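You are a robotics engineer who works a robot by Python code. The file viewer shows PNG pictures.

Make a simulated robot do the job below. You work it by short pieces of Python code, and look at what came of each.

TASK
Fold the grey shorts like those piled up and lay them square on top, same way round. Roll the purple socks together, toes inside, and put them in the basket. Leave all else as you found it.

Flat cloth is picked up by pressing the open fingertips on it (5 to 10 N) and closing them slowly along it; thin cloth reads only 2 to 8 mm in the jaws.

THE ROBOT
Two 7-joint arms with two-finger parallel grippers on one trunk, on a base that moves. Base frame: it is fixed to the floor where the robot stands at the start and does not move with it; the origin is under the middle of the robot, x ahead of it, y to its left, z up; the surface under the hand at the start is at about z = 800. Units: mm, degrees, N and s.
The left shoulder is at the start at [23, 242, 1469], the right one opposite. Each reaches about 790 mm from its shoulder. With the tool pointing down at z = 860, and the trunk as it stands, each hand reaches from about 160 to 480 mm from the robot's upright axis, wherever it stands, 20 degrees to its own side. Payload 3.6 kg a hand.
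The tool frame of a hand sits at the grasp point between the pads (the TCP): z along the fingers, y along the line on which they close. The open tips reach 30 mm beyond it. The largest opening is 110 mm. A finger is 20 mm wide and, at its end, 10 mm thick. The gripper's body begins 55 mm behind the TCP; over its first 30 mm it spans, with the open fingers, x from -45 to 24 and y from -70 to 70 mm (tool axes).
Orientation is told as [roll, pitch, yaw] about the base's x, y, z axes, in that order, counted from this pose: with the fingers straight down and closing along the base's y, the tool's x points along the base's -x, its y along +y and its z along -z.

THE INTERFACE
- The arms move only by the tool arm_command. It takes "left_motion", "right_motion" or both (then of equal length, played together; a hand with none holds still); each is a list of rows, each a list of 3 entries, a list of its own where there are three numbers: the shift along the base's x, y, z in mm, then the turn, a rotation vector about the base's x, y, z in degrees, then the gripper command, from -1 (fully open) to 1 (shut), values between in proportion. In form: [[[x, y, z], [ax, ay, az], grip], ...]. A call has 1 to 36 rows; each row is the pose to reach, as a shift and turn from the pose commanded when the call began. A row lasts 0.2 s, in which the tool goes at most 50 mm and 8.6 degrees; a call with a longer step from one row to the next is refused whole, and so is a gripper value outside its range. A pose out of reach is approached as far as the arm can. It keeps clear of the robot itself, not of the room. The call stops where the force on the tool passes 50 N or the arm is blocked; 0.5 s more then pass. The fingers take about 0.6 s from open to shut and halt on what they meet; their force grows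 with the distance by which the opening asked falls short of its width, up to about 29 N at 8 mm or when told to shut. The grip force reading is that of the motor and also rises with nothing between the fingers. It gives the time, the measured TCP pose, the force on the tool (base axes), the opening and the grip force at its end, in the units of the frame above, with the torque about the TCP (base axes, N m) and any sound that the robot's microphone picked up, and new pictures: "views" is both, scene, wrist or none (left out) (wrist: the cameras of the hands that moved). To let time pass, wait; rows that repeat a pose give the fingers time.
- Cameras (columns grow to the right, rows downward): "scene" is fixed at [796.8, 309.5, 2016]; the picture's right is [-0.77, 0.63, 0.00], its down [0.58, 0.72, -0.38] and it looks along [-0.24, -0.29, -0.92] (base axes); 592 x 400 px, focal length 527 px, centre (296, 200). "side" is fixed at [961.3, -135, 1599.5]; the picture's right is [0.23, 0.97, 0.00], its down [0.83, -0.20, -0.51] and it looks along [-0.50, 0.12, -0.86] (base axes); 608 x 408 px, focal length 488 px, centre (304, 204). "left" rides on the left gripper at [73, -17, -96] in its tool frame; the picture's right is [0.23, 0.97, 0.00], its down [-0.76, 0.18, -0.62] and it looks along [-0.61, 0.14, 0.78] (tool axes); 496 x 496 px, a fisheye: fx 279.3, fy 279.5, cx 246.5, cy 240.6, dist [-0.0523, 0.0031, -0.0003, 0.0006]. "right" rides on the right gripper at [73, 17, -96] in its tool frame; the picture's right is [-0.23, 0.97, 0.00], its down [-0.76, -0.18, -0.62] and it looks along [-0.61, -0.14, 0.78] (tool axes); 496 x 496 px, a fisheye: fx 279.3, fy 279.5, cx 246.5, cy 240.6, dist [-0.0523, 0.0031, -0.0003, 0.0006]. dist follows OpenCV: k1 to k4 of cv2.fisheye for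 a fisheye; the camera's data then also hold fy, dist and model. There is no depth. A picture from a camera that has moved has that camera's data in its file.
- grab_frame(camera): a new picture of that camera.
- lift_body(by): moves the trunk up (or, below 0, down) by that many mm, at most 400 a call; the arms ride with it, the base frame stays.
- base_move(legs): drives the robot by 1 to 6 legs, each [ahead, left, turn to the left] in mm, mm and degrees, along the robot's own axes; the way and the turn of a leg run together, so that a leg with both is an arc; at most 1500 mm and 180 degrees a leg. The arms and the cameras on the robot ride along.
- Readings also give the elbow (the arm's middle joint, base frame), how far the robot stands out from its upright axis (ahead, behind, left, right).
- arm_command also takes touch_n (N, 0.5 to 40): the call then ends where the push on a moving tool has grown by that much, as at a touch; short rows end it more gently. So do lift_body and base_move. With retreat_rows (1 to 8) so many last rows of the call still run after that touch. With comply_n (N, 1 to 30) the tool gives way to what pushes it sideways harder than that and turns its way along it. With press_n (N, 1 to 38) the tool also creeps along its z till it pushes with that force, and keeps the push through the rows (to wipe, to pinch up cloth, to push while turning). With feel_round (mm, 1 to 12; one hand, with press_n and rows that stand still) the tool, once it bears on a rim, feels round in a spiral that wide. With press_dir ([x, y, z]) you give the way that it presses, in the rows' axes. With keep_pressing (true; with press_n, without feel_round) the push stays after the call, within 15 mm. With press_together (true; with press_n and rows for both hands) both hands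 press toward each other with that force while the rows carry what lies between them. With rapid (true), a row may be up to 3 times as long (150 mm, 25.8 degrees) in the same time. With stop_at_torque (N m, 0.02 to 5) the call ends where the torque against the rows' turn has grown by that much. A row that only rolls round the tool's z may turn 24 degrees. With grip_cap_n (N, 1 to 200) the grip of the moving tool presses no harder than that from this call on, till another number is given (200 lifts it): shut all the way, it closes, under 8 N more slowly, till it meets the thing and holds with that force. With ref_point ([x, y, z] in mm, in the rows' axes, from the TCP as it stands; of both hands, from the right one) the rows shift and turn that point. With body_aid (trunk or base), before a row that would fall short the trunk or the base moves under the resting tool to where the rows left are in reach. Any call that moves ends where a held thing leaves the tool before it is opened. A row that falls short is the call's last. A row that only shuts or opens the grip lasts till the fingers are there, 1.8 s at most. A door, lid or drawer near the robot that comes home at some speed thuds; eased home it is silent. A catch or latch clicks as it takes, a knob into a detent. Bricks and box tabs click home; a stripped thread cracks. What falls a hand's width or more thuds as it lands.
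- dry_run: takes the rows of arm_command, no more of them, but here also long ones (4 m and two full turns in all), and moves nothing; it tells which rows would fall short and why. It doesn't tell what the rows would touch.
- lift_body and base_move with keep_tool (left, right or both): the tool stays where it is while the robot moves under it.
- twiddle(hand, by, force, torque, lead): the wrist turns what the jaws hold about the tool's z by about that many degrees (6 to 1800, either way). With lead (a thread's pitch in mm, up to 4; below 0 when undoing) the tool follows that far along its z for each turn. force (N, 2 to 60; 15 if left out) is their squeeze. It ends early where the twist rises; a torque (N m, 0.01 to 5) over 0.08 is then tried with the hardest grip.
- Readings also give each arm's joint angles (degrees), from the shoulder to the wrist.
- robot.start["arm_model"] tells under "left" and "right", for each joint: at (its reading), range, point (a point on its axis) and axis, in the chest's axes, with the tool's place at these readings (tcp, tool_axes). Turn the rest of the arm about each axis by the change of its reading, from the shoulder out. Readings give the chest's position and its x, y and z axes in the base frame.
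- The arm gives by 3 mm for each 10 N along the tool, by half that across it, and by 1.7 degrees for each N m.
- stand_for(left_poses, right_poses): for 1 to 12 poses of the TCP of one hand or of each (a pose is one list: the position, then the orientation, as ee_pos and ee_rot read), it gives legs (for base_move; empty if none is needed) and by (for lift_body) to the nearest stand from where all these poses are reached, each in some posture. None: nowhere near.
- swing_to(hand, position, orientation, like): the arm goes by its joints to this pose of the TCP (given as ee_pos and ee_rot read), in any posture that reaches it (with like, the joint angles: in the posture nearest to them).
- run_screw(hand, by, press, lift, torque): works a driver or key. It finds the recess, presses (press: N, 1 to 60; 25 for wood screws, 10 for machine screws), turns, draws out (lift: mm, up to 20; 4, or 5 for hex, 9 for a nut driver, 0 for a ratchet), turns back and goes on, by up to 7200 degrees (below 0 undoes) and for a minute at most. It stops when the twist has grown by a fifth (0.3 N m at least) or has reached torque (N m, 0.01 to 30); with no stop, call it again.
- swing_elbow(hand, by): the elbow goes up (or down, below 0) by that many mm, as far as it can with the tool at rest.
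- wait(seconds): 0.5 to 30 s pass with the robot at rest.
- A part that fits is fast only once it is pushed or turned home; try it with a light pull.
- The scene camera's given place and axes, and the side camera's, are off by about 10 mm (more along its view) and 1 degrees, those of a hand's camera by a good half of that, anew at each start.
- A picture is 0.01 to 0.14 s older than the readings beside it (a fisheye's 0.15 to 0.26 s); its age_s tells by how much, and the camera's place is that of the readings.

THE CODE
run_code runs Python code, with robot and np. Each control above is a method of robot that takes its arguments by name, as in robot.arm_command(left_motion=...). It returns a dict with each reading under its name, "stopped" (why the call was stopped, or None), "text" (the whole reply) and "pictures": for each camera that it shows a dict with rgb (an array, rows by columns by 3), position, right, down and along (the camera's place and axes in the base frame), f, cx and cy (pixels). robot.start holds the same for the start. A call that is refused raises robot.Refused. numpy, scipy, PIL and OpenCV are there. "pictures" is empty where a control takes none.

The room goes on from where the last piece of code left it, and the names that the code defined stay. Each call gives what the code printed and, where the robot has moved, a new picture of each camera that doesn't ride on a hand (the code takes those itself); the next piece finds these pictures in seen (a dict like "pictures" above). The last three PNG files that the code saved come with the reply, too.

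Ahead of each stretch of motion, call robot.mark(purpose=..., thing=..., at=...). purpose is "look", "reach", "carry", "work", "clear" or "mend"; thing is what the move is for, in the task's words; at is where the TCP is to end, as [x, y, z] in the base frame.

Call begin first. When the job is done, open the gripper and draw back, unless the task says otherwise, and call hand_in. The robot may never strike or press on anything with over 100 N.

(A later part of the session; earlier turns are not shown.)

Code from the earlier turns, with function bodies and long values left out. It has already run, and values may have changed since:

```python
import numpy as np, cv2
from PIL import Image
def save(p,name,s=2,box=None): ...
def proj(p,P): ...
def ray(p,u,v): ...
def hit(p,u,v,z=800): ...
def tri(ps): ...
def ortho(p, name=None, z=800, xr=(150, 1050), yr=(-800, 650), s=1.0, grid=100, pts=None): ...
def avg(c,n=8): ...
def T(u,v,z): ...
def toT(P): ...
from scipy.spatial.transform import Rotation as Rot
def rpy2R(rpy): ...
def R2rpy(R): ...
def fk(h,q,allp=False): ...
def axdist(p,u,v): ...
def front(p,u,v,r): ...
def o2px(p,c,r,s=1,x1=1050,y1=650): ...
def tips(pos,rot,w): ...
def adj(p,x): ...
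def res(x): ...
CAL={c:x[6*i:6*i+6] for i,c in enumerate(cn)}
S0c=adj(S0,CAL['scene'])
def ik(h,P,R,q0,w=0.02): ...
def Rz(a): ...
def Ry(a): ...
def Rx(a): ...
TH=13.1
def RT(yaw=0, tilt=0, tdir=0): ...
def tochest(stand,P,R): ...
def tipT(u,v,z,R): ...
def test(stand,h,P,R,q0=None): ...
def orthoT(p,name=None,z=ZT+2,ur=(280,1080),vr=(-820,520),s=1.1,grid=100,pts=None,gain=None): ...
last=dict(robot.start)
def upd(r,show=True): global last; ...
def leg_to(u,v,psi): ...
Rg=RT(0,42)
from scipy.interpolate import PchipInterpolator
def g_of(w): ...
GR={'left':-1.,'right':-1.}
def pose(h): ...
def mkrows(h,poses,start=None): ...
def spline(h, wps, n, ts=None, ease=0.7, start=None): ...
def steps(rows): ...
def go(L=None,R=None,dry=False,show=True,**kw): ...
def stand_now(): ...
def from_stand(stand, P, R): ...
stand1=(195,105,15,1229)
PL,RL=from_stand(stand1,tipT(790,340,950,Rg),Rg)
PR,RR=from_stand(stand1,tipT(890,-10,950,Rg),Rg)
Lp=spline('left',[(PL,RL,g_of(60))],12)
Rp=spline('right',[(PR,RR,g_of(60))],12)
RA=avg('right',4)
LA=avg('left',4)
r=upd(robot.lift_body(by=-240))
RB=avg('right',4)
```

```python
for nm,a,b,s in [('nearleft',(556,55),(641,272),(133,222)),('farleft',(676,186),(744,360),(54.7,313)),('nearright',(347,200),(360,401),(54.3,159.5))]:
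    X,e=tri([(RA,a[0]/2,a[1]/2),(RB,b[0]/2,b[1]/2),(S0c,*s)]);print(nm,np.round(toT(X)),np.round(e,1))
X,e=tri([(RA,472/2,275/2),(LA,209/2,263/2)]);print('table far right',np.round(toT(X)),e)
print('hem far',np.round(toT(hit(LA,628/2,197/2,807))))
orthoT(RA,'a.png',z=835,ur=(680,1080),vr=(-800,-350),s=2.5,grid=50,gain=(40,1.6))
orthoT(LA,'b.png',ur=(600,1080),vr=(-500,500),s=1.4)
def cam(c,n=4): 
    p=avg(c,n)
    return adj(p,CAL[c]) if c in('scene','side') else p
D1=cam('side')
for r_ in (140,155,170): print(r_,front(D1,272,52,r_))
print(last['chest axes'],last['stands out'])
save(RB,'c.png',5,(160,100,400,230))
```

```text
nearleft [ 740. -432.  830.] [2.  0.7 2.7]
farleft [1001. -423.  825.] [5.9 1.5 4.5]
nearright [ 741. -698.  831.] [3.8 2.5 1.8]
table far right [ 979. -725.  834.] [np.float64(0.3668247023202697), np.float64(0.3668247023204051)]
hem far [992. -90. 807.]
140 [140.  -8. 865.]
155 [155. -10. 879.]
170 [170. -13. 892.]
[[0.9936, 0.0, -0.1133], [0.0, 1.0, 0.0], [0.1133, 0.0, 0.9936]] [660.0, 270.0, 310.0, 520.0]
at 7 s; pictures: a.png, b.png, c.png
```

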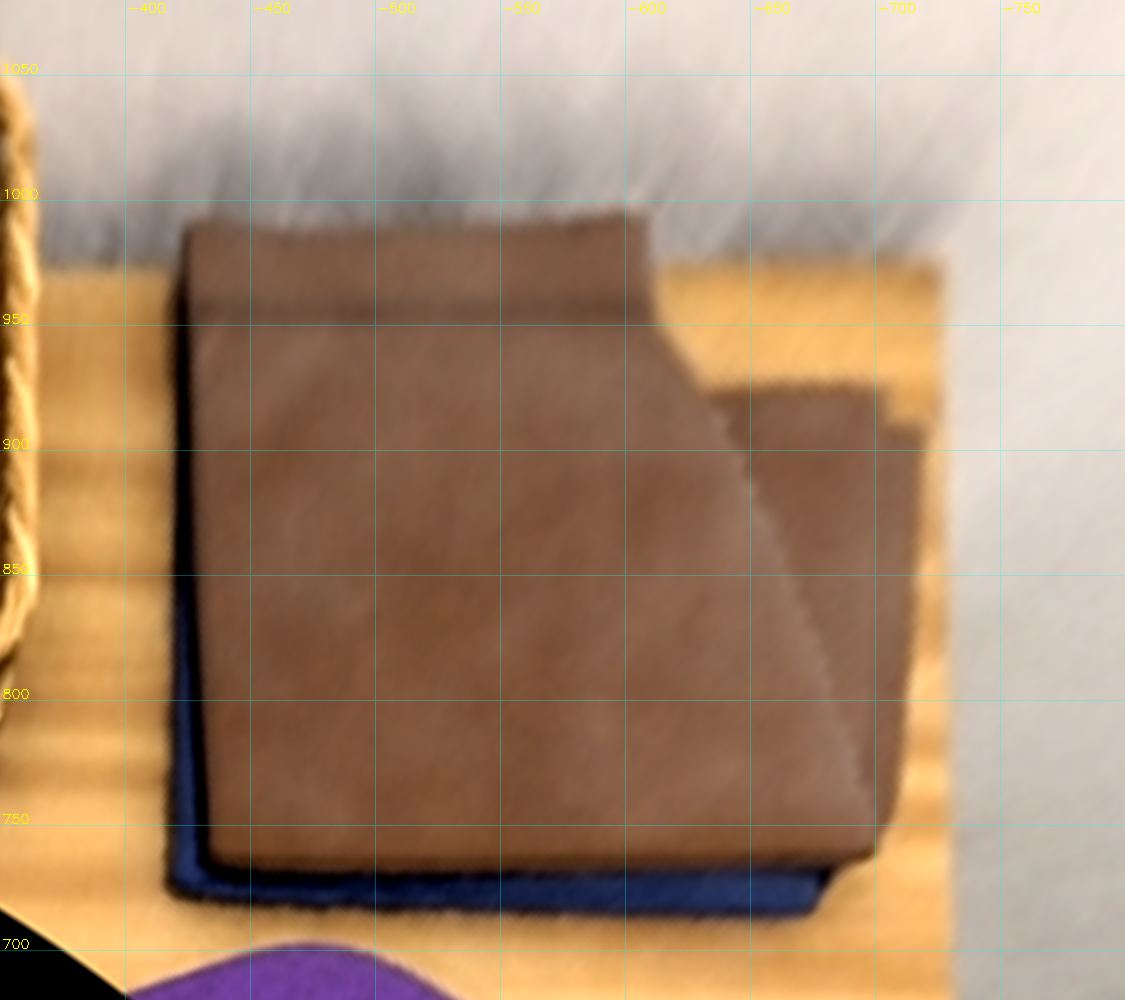

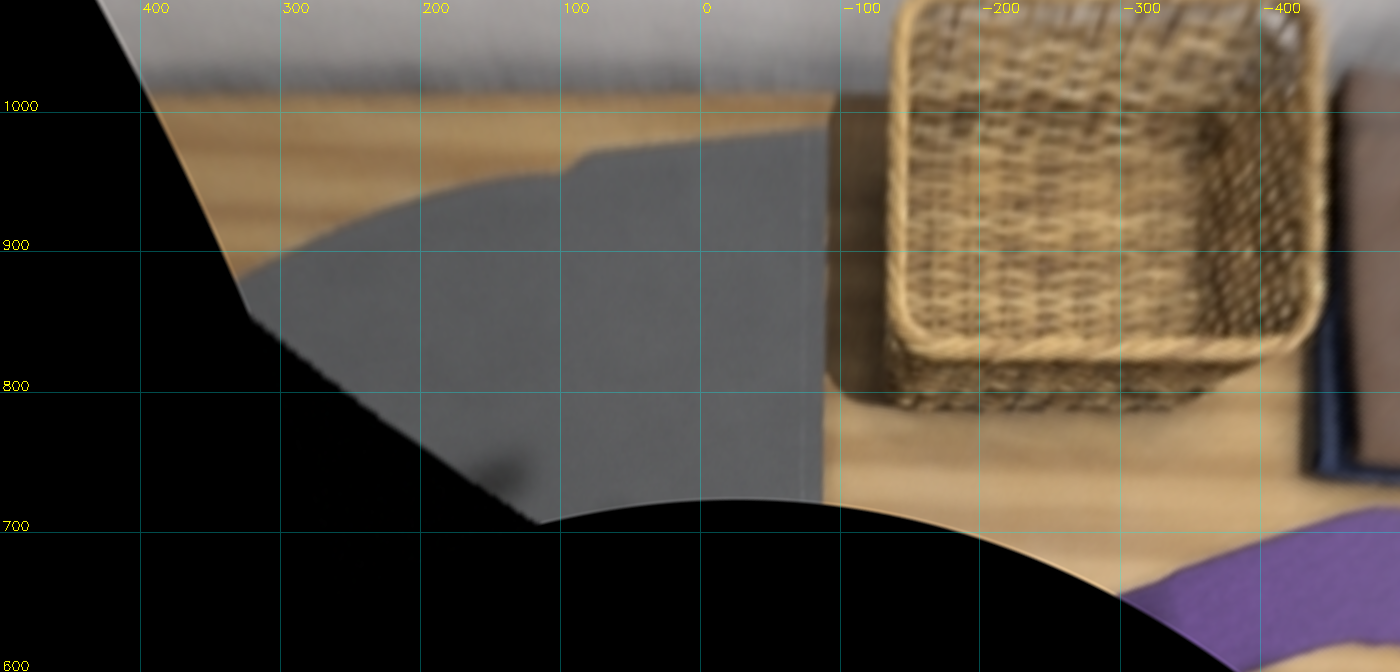

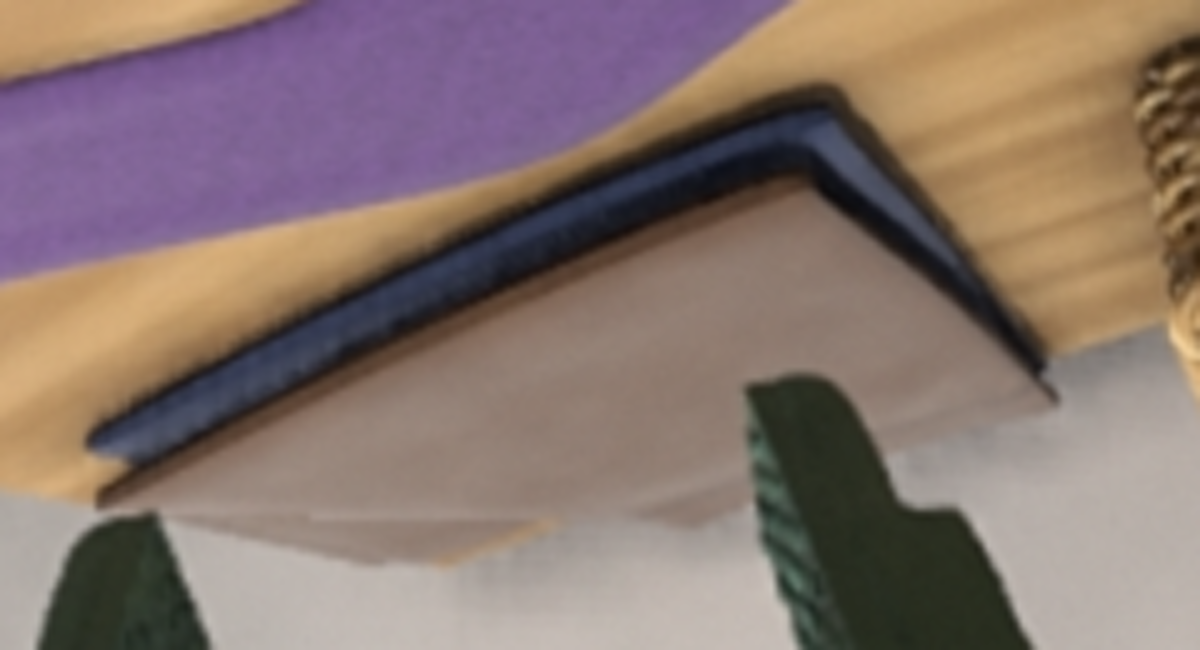

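```python
print(last['chest position'])
def tochest(stand,P,R):
    u,v,psi,zc=stand
    b=last['robot x, y, heading'];Rb=Rz(b[2]);off=Rb.T@(np.array(last['chest position'])-np.array([b[0],b[1],0]));Rl=Rb.T@np.array(last['chest axes']).T
    off[2]=zc
    Rc=Rz(TH+psi)@Rl;o=T(u,v,0)+Rz(TH+psi)@off
    return Rc.T@(P-o),Rc.T@R,Rc,o
for stand in [(185,105,15,1228),(195,105,15,1228)]:
  for tilt in (30,35,42):
    R=RT(0,tilt);print(stand,tilt);test(stand,'left',tipT(855,348,812,R),R,last['left_joint angles']);test(stand,'right',tipT(967,-27,812,R),R,last['right_joint angles'])
r=upd(robot.base_move(legs=[leg_to(190,105,15)]));print(r['stands out'])
```

```text
[41.1, -0.1, 1228.0]
(185, 105, 15, 1228) 30
left q [ 69. -13. -19.  11.  23. -51.  16.] err 3.3 0.2 elbowT [ 472.  351. 1109.]
right q [  74.   17.  -86.   23. -125.   49. -162.] err 0.1 0.0 elbowT [ 597.  -98. 1109.]
(185, 105, 15, 1228) 35
left q [ 59. -11. -14.  29.  17. -55.  17.] err 0.0 0.0 elbowT [ 448.  355. 1062.]
right q [  74.   22.  -94.   36. -131.   44. -144.] err 0.0 0.0 elbowT [ 598. -131. 1111.]
(185, 105, 15, 1228) 42
left q [ 51. -10. -15.  40.  15. -51.  17.] err 0.0 0.0 elbowT [ 423.  357. 1027.]
right q [  75.   26. -101.   45. -144.   39. -123.] err 0.0 0.0 elbowT [ 597. -151. 1112.]
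(195, 105, 15, 1228) 30
left q [ 61. -12. -13.  27.  19. -61.  18.] err 0.1 0.0 elbowT [ 464.  354. 1072.]
right q [  75.   22.  -91.   34. -127.   50. -153.] err 0.0 0.0 elbowT [ 609. -127. 1113.]
(195, 105, 15, 1228) 35
left q [ 54. -11. -14.  38.  18. -60.  18.] err 0.0 0.0 elbowT [ 443.  355. 1040.]
right q [  75.   26.  -97.   43. -134.   45. -138.] err 0.0 0.0 elbowT [ 608. -147. 1116.]
(195, 105, 15, 1228) 42
left q [ 48.  -9. -15.  47.  16. -54.  17.] err 0.0 0.0 elbowT [ 421.  357. 1013.]
right q [  75.   28. -102.   50. -148.   41. -118.] err 0.0 0.0 elbowT [ 606. -163. 1116.]
t 10.3 stopped: None
  left T [766.1 342.3 971.8] rot [0.2, -42.0, 13.3] F [0.1, -0.8, 0.2] w 59.5 gf 0.0 q [37, -14, -9, 90, 24, -97, 26] elb [381. 324. 982.]
  right T [867.7  -7.4 971.8] rot [-0.1, -42.0, 13.6] F [0.3, 0.2, -0.1] w 61.4 gf 0.0 q [94, 45, -107, 94, -157, 70, -115] elb [ 600. -242. 1208.]
  base [194. 107.] 15.5 chest z 1227.8
[660.0, 300.0, 310.0, 520.0]
at 10 s; pictures: scene, side
```

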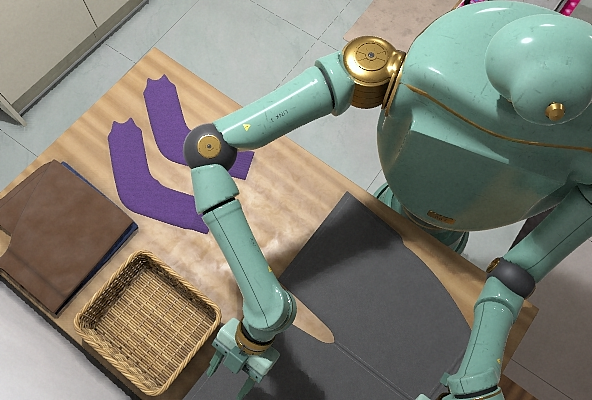

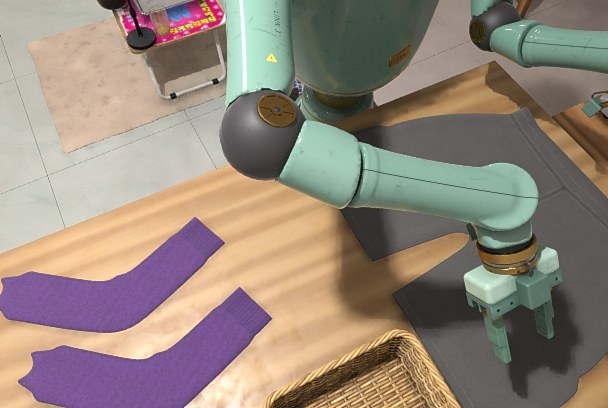

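```python
L2=cam('left');R2=cam('right')
orthoT(L2,'a.png',ur=(700,1060),vr=(150,500),s=2.5,grid=50)
orthoT(R2,'b.png',ur=(760,1100),vr=(-220,160),s=2.5,grid=50)
Image.fromarray(np.hstack([L2['rgb'],R2['rgb']]).astype(np.uint8)).resize((1488,744)).save('c.png')
```

```text
at 10 s; pictures: a.png, b.png, c.png
```

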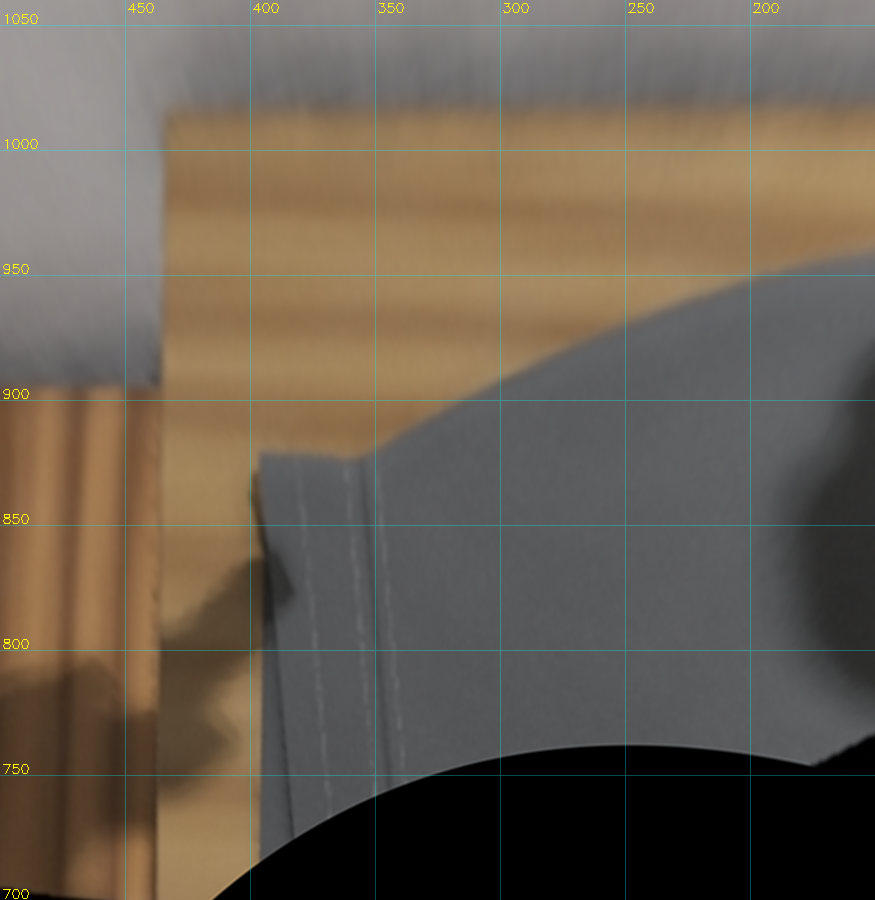

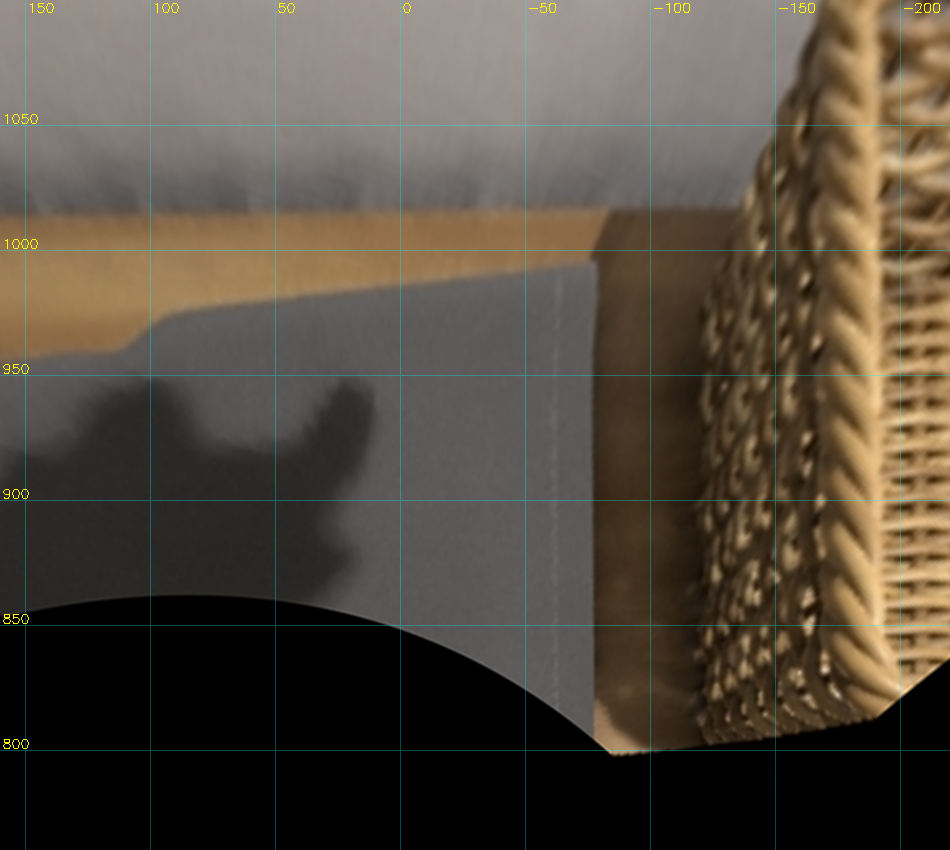

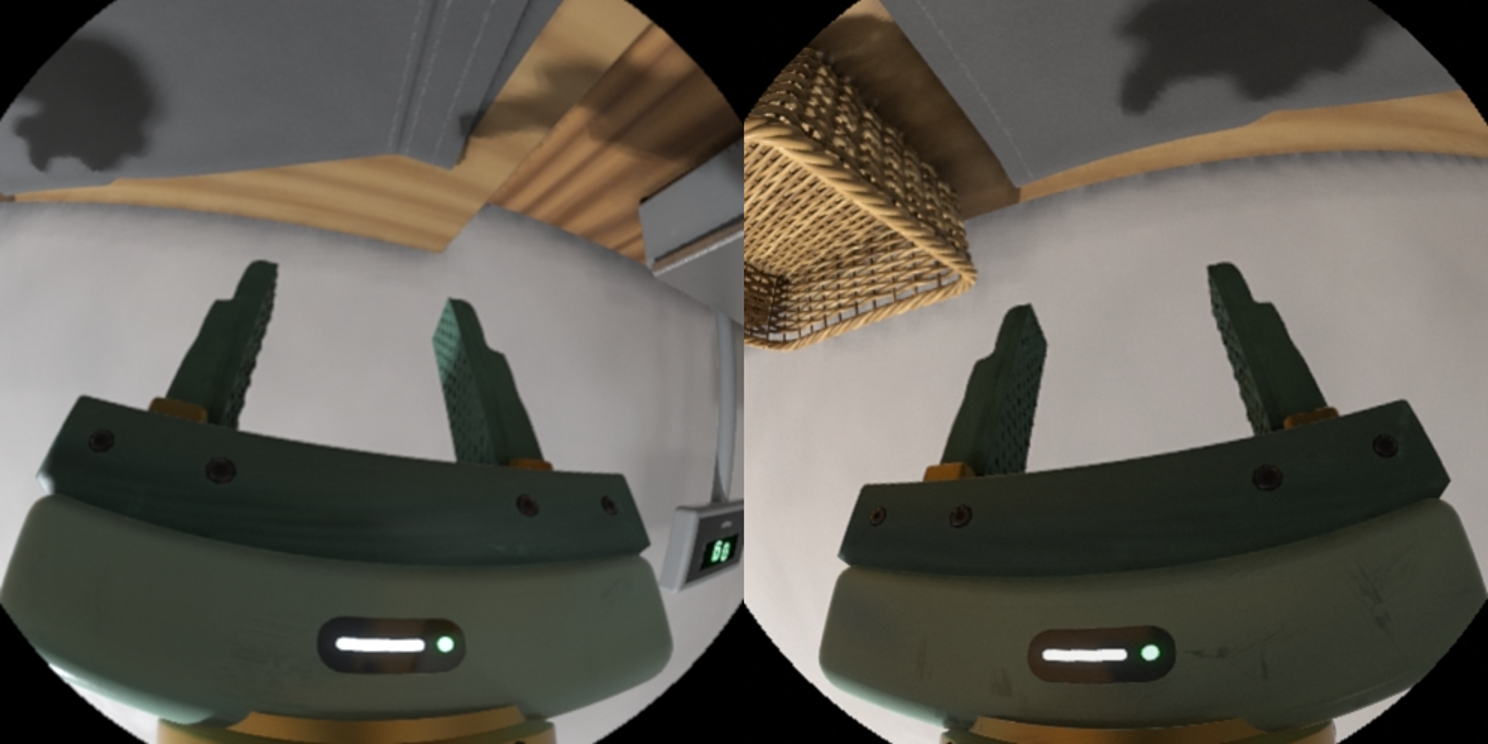

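```python
Rg=RT(0,33)
g60=g_of(60)
Lp=spline('left',[(tipT(845,348,880,Rg),Rg,g60),(tipT(855,348,830,Rg),Rg,g60)],9)
Rp=spline('right',[(tipT(955,-20,880,Rg),Rg,g60),(tipT(967,-25,830,Rg),Rg,g60)],9)
print(robot.dry_run(left_motion=mkrows('left',Lp),right_motion=mkrows('right',Rp))['text'])
go(Lp,Rp)
def hands(name='c.png',hs=('left','right')):
    global HC
    HC={h:cam(h,3) for h in hs}
    a=np.hstack([HC[h]['rgb'][:360] for h in hs]).astype(np.uint8)
    Image.fromarray(cv2.resize(a,None,fx=1.6,fy=1.6,interpolation=cv2.INTER_CUBIC)).save(name)
hands()
```

```text
every row is in reach
t 13.1 stopped: None
  left T [838.3 348.4 855.1] rot [0.0, -33.0, 13.2] F [0.3, -0.5, -0.2] w 59.5 gf 0.0 q [57, -10, -16, 38, 22, -65, 21] elb [ 447.  359. 1052.]
  right T [950.3 -24.9 856.3] rot [-0.3, -33.0, 13.1] F [0.1, 0.3, 0.0] w 61.4 gf 0.0 q [79, 26, -101, 44, -128, 48, -141] elb [ 612. -148. 1134.]
  base [194. 107.] 15.5 chest z 1228.1
  NOTE ["left joints allow a turn about the tool's z of: [210.0, -170.0]", "right joints allow a turn about the tool's z of: [330.0, -30.0]"]
at 13 s; pictures: scene, side, c.png
```

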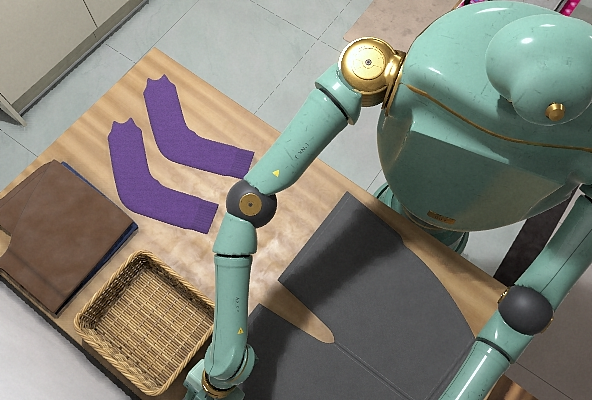

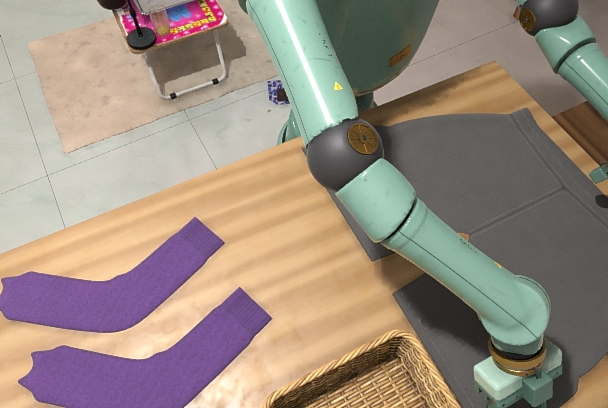

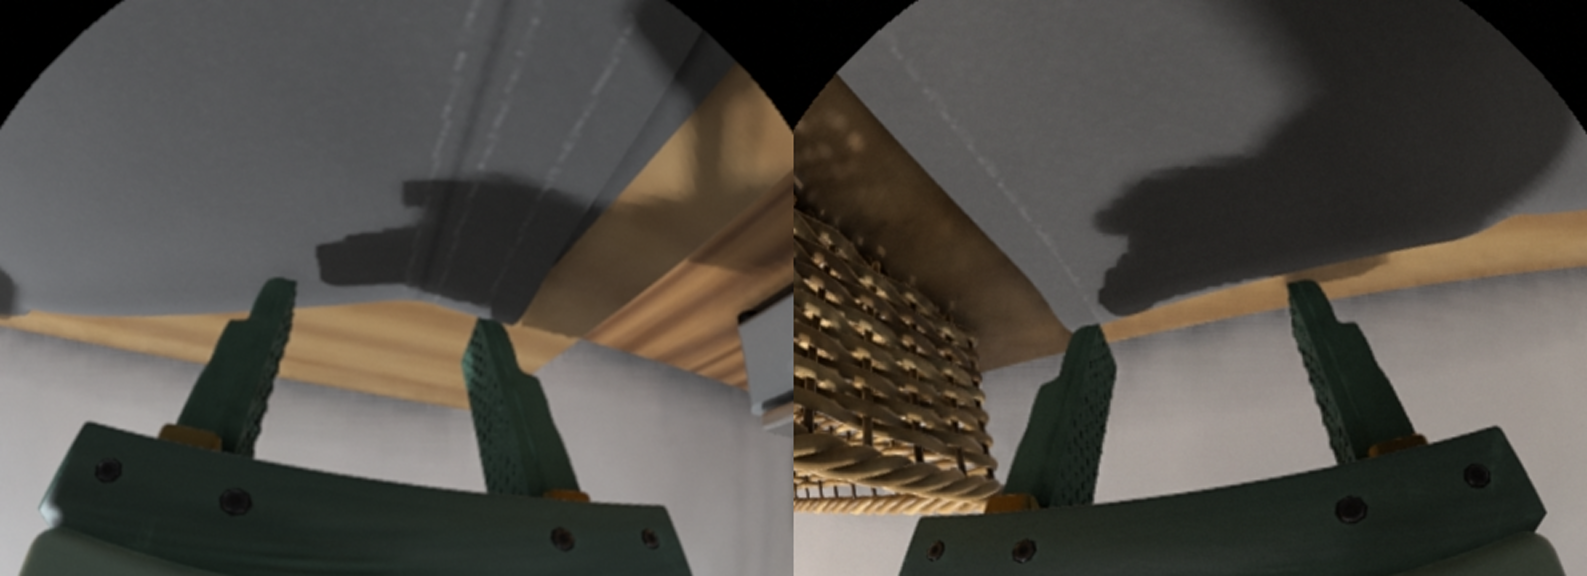

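```python
L3,R3=HC['left'],HC['right']
for nm,a,b,pa,pb in [('waist',(454/1.5,169/1.5),(516/1.6,325/1.6),L2,L3),('hem',((1020-744)/1.5,189/1.5),((1078-793.6)/1.6,337/1.6),R2,R3)]:
    X,e=tri([(pa,*a),(pb,*b)]);print(nm,np.round(toT(X),1),e)
def hold(h,n,g=None,d=(0,0,0)):
    P,R=pose(h);g0=GR[h];g=g0 if g is None else g
    return [(P+T(*d)*(i+1)/n,R,g0+(g-g0)*(i+1)/n) for i in range(n)]
r=go(hold('left',5,d=(0,0,-10)),hold('right',5,d=(0,0,-10)),press_n=7,press_dir=[0,0,-1])
hands()
```

```text
waist [865.9 396.1 815.1] [np.float64(1.387575014238756), np.float64(1.3875750142388579)]
hem [986.7 -72.5 816.2] [np.float64(0.37977293573090787), np.float64(0.37977293573108245)]
t 14.7 stopped: None
  left T [838.9 348.2 835. ] rot [0.4, -33.4, 12.9] F [-0.7, -0.6, 8.9] w 59.5 gf 0.0 q [59, -11, -18, 30, 20, -57, 19] elb [ 453.  358. 1061.]
  right T [949.6 -23.8 833.8] rot [-0.2, -33.1, 13.1] F [-0.4, 0.5, 3.3] w 57.6 gf 0.1 q [76, 23, -100, 37, -126, 44, -143] elb [ 608. -130. 1117.]
  base [194. 107.] 15.5 chest z 1228.4
  NOTE ["left joints allow a turn about the tool's z of: [200.0, -170.0]", "right joints allow a turn about the tool's z of: [330.0, -30.0]"]
at 15 s; pictures: scene, side, c.png
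```

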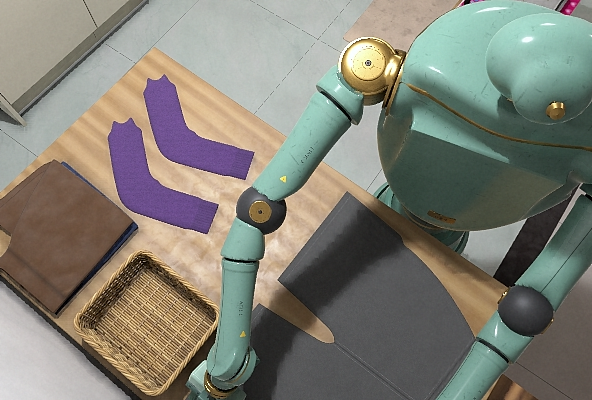

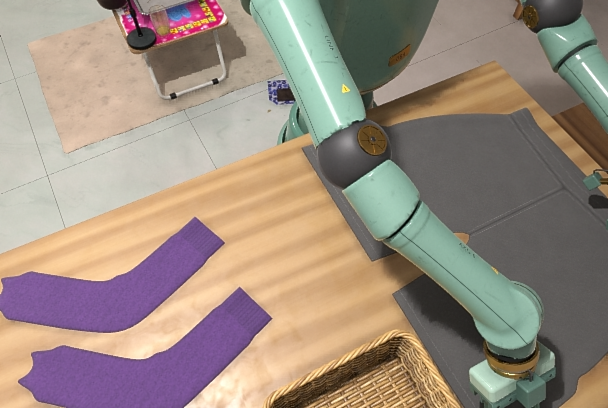

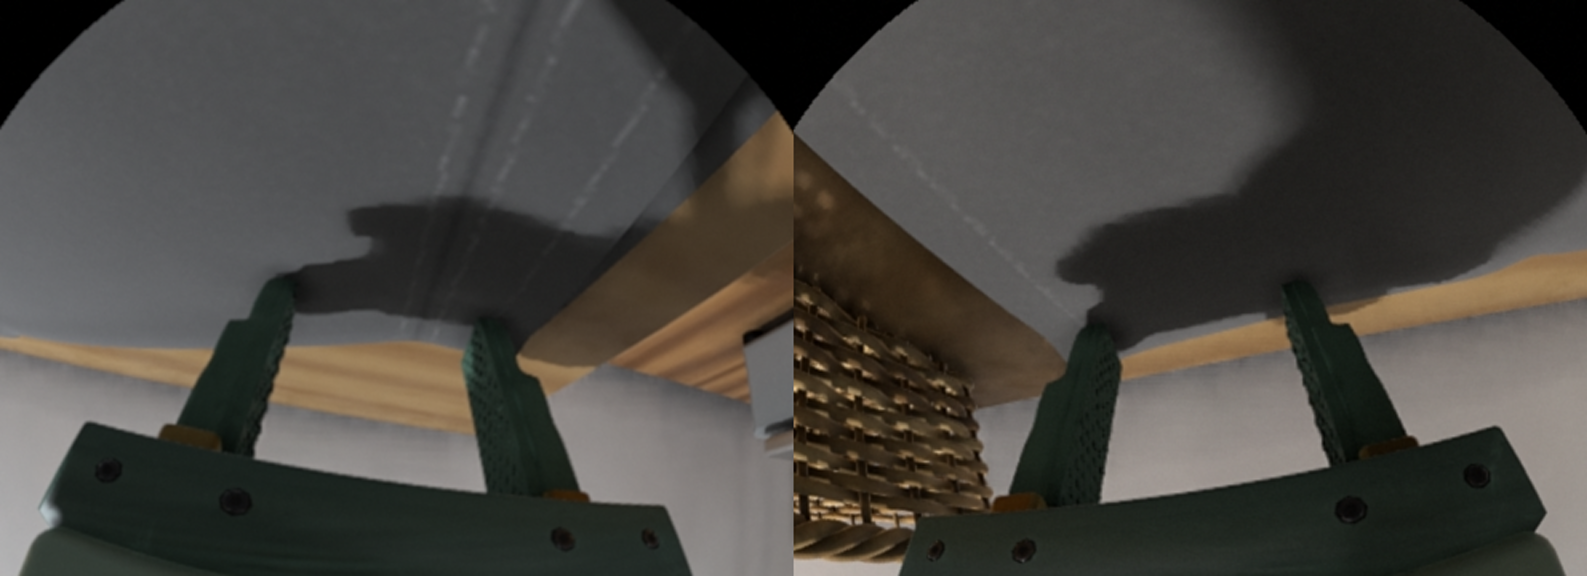

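```python
robot.mark(purpose='work',thing='grey shorts: pinch the far corners',at=list(T(950,0,834)))
def pinchrows(h,d=(0,0,0),n0=2,n=10,n1=2):
    P,R=pose(h);g0=GR[h]
    return [(P,R,g0)]*n0+[(P+T(*d)*(i+1)/n,R,g0+(1-g0)*(i+1)/n) for i in range(n)]+[(P+T(*d),R,1.)]*n1
r=go(pinchrows('left',(0,-22,0),3),pinchrows('right',(0,22,0),3),press_n=7,press_dir=[0,0,-1])
hands()
```

```text
t 17.9 stopped: None
  left T [838.9 326.9 835.2] rot [-0.1, -33.3, 13.2] F [-1.1, 1.0, 8.5] w 4.2 gf 18.5 q [59, -13, -18, 28, 19, -56, 21] elb [ 456.  347. 1065.]
  right T [950.2  -3.3 833.1] rot [-0.2, -33.3, 13.1] F [0.3, -1.7, 6.3] w 3.5 gf 28.6 q [76, 19, -100, 34, -126, 44, -143] elb [ 608. -111. 1114.]
  base [194. 107.] 15.5 chest z 1228.3
  NOTE ["left joints allow a turn about the tool's z of: [210.0, -160.0]", "right joints allow a turn about the tool's z of: [330.0, -30.0]"]
at 18 s; pictures: scene, side, c.png
```

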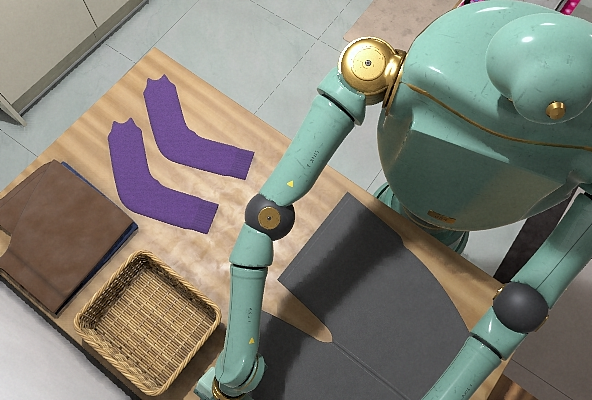

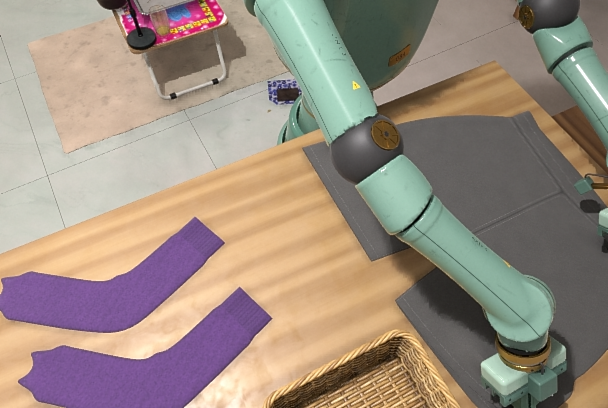

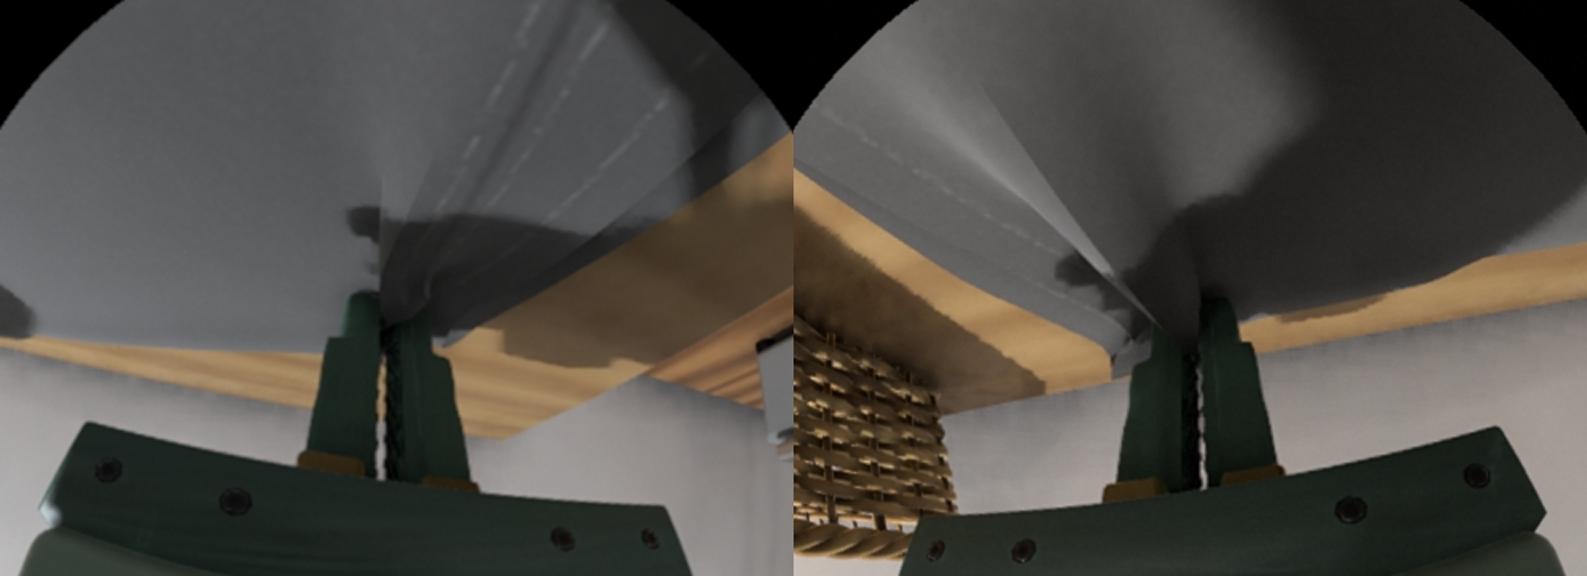

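```python
print('floor thing',np.round(toT(hit(S0c,513,167,0))),np.round(toT(hit(S0c,492,163,0))),np.round(toT(hit(S0c,510,183,0))),np.round(toT(hit(S0c,535,168,0))))
def tip(h):
    P,R=pose(h);return toT(P+30*R[:,2])
tl0,tr0=tip('left'),tip('right');print(tl0,tr0)
def arc(t0,phi,tilt,k=0.82,dv=0):
    r=t0[0]-668;R=RT(0,tilt);a=np.radians(phi)
    return (tipT(668+r*np.cos(a),t0[1]+dv,t0[2]+k*r*np.sin(a),R),R,1.)
def easer(n,e=0.7):
    s=np.arange(1,n+1)/n;return (1-e)*s+e*(3*s**2-2*s**3)
S=easer(16)
Lp=[arc(tl0,68*s,33+15*s,dv=-3*s) for s in S];Rp=[arc(tr0,68*s,33+15*s,dv=3*s) for s in S]
robot.mark(purpose='work',thing='grey shorts: fold far leg onto near leg',at=list(tipT(372,0,825,RT(0,60))))
print(robot.dry_run(left_motion=mkrows('left',Lp),right_motion=mkrows('right',Rp))['text'])
r=go(Lp,Rp);hands()
```

```text
floor thing [-494.  278.    0.] [-455.  198.    0.] [-420.  304.    0.] [-547.  354.    0.]
[855.38705927 326.84124487 810.12581735] [966.6398674   -3.44885783 808.02593192]
every row is in reach
t 21.7 stopped: None
  left T [715.1 323.1 969.3] rot [-0.1, -47.6, 13.2] F [0.6, -0.9, -0.4] w 4.2 gf 17.8 q [26, -11, -16, 106, 23, -95, 28] elb [327. 323. 947.]
  right T [ 7.5770e+02 -5.0000e-01  1.0515e+03] rot [0.3, -47.5, 13.0] F [0.2, 0.6, -1.0] w 3.5 gf 29.2 q [121, 47, -129, 126, -163, 85, -96] elb [ 580. -260. 1305.]
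  base [194. 107.] 15.5 chest z 1227.8
  NOTE ["left joints allow a turn about the tool's z of: [310.0, 0.0]", "right joints allow a turn about the tool's z of: [270.0, -90.0]"]
at 23 s; pictures: scene, side, c.png
```

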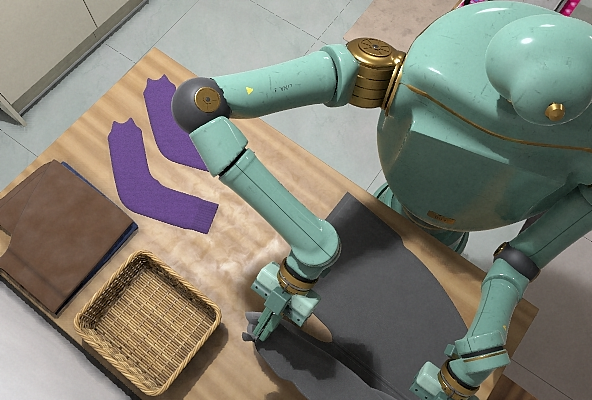

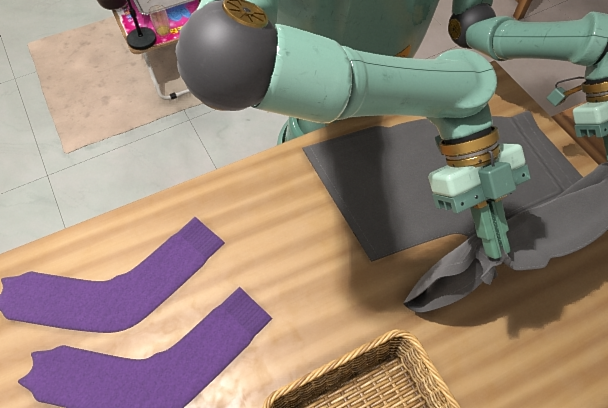

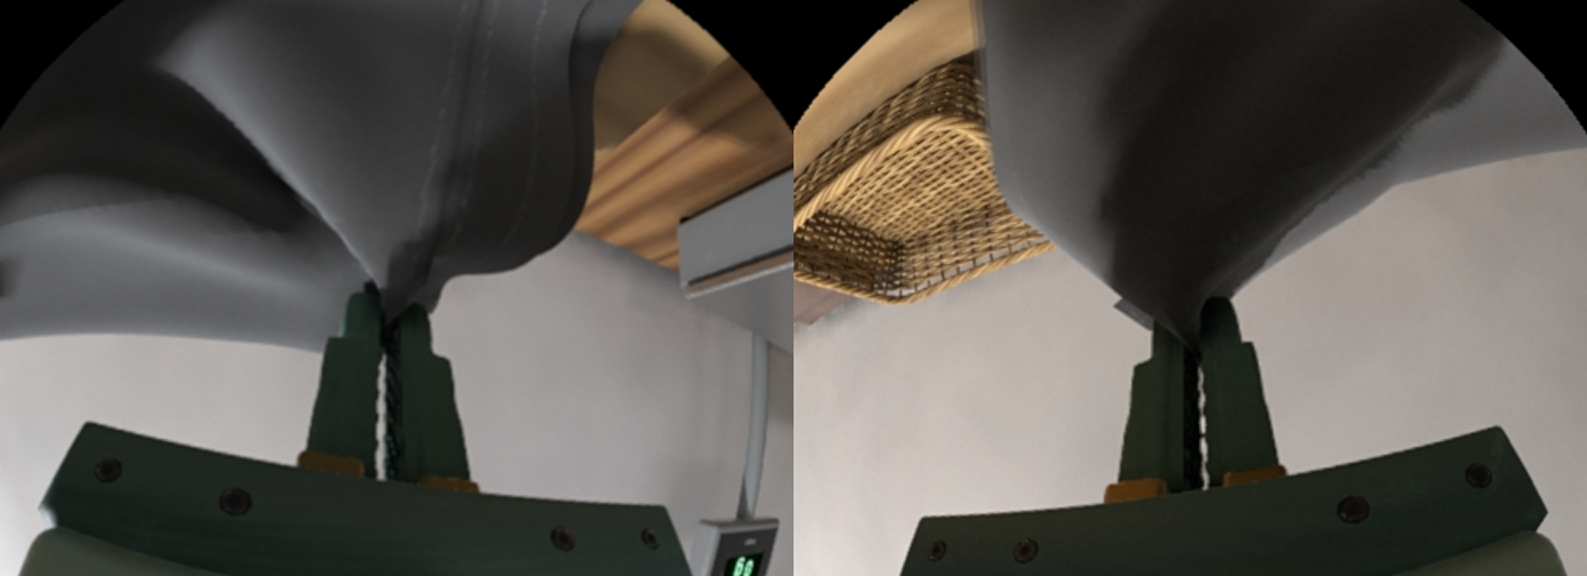

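```python
np.set_printoptions(suppress=True)
r=upd(robot.base_move(legs=[leg_to(17,250,1.0)]))
print(tip('left'),tip('right'))
S1=cam('scene');D1=cam('side');orthoT(S1,'a.png',vr=(-250,520),s=1.2);orthoT(D1,'b.png',vr=(-250,520),s=1.2);hands()
```

```text
t 26.9 stopped: None
  left T [576.5 329.6 969. ] rot [-0.2, -47.6, -1.3] F [-0.2, -1.2, -0.6] w 4.2 gf 17.8 q [27, -6, -19, 106, 26, -96, 34] elb [210. 450. 946.]
  right T [ 536.3    5.8 1051.6] rot [0.3, -47.5, -1.5] F [0.2, 0.6, -0.7] w 3.5 gf 28.7 q [121, 47, -129, 126, -163, 85, -96] elb [ 299. -201. 1304.]
  base [ 16. 248.] 0.8 chest z 1227.7
[597.94138527 324.00030068 948.77105161] [ 557.71492784    0.38114424 1031.3325716 ]
at 28 s; pictures: scene, side, a.png, b.png, c.png
```

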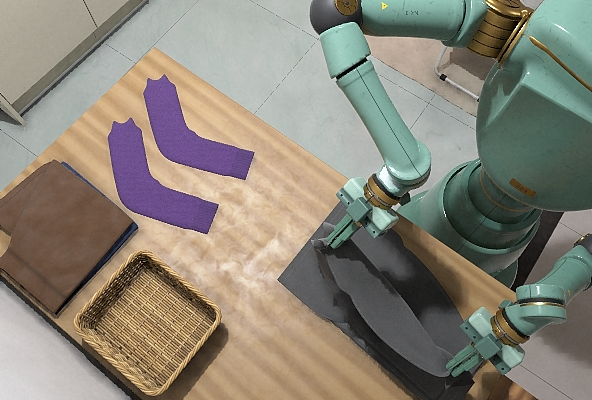

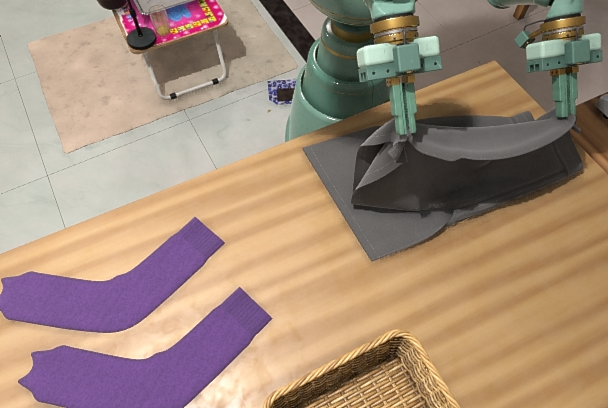

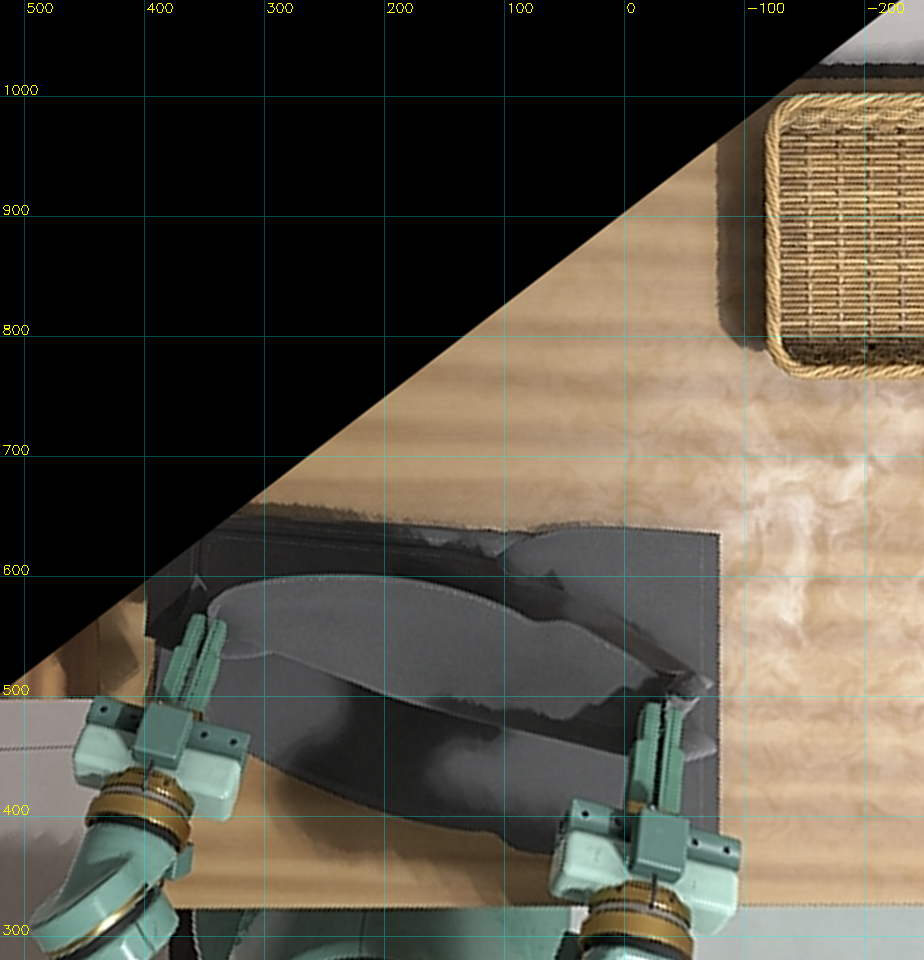

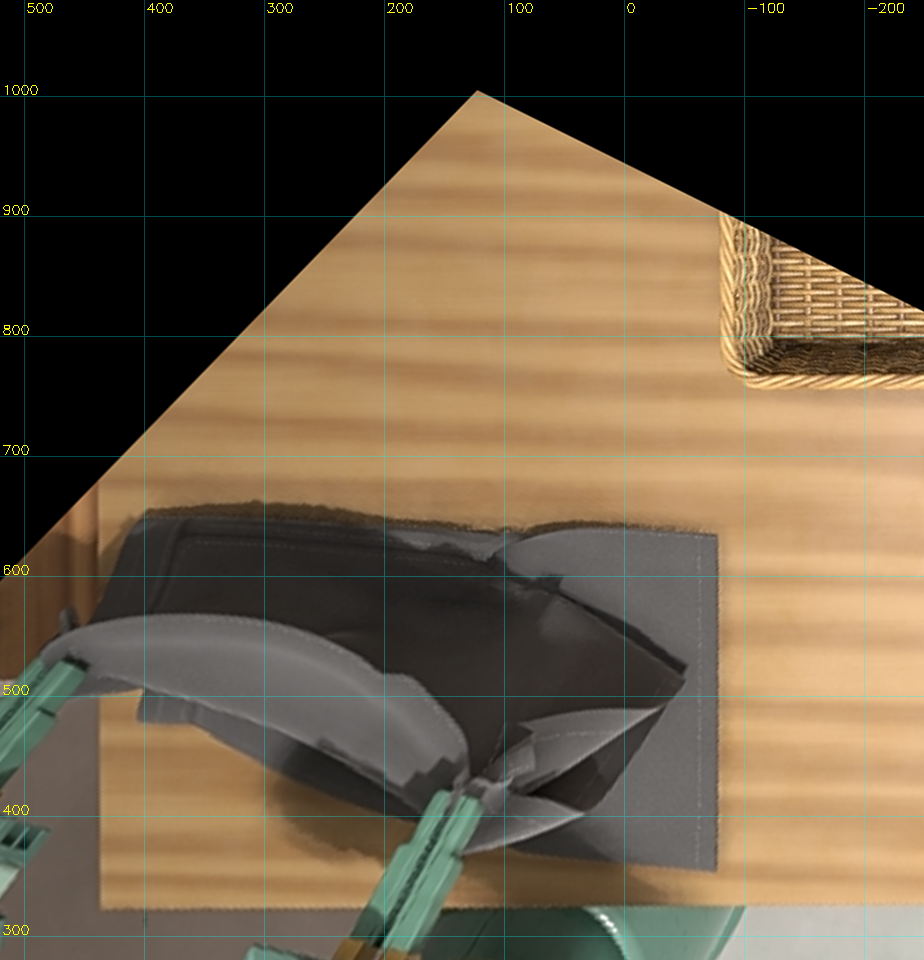

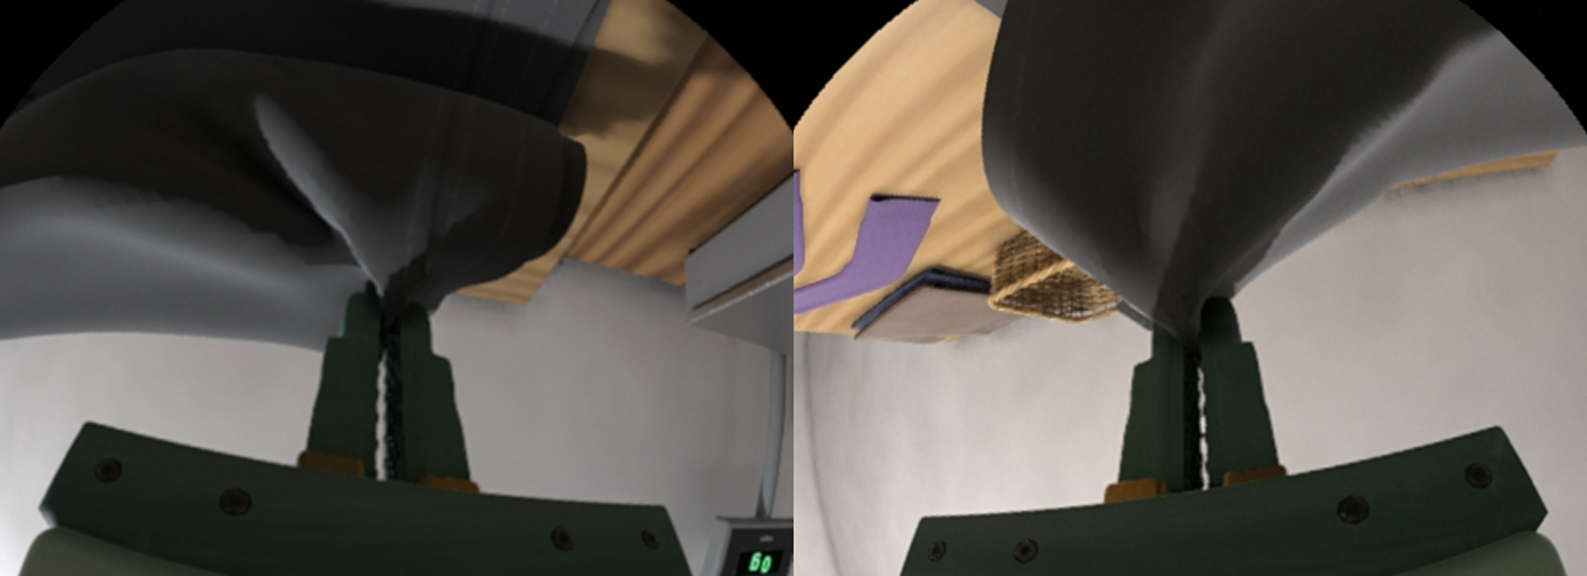

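```python
def W(u,v,z,yaw=0,tilt=0,tdir=0,g=1.):
    R=RT(yaw,tilt,tdir);return (tipT(u,v,z,R),R,g)
Lp=spline('left',[W(555,324,915,-5,65,-5),W(522,324,866,0,72)],14,ts=[0.55,1])
Rp=spline('right',[W(478,0,975,-5,75,-5),W(412,0,878,0,88)],14,ts=[0.55,1])
go(Lp,Rp,dry=True)
test(stand_now(),'left',*Lp[-1][:2],last['left_joint angles']);test(stand_now(),'right',*Rp[-1][:2],last['right_joint angles'])
```

```text
{'left_motion': (np.float64(12.1), np.float64(3.2)), 'right_motion': (np.float64(23.4), np.float64(4.7))} right hand would fall short: row 2, 3, 4, 5, 6, 7, 8, 9, 10, 11, 12, 13, 14 (row 2: joint 3, 5 at its end (1 is at the shoulder); short by 7.0 mm and 2.0 degrees; another posture of the arm reaches the last pose; with body_aid the robot looks for a place from which the rows are in reach)
left q [  7.   8. -41. 105. -35. -58.  75.] err 0.0 0.0 elbowT [ 95. 514. 914.]
right q [ 116.  137. -144.  141. -161.    5. -150.] err 177.3 19.3 elbowT [-114. -219. 1131.]
at 28 s; pictures: scene, side
```

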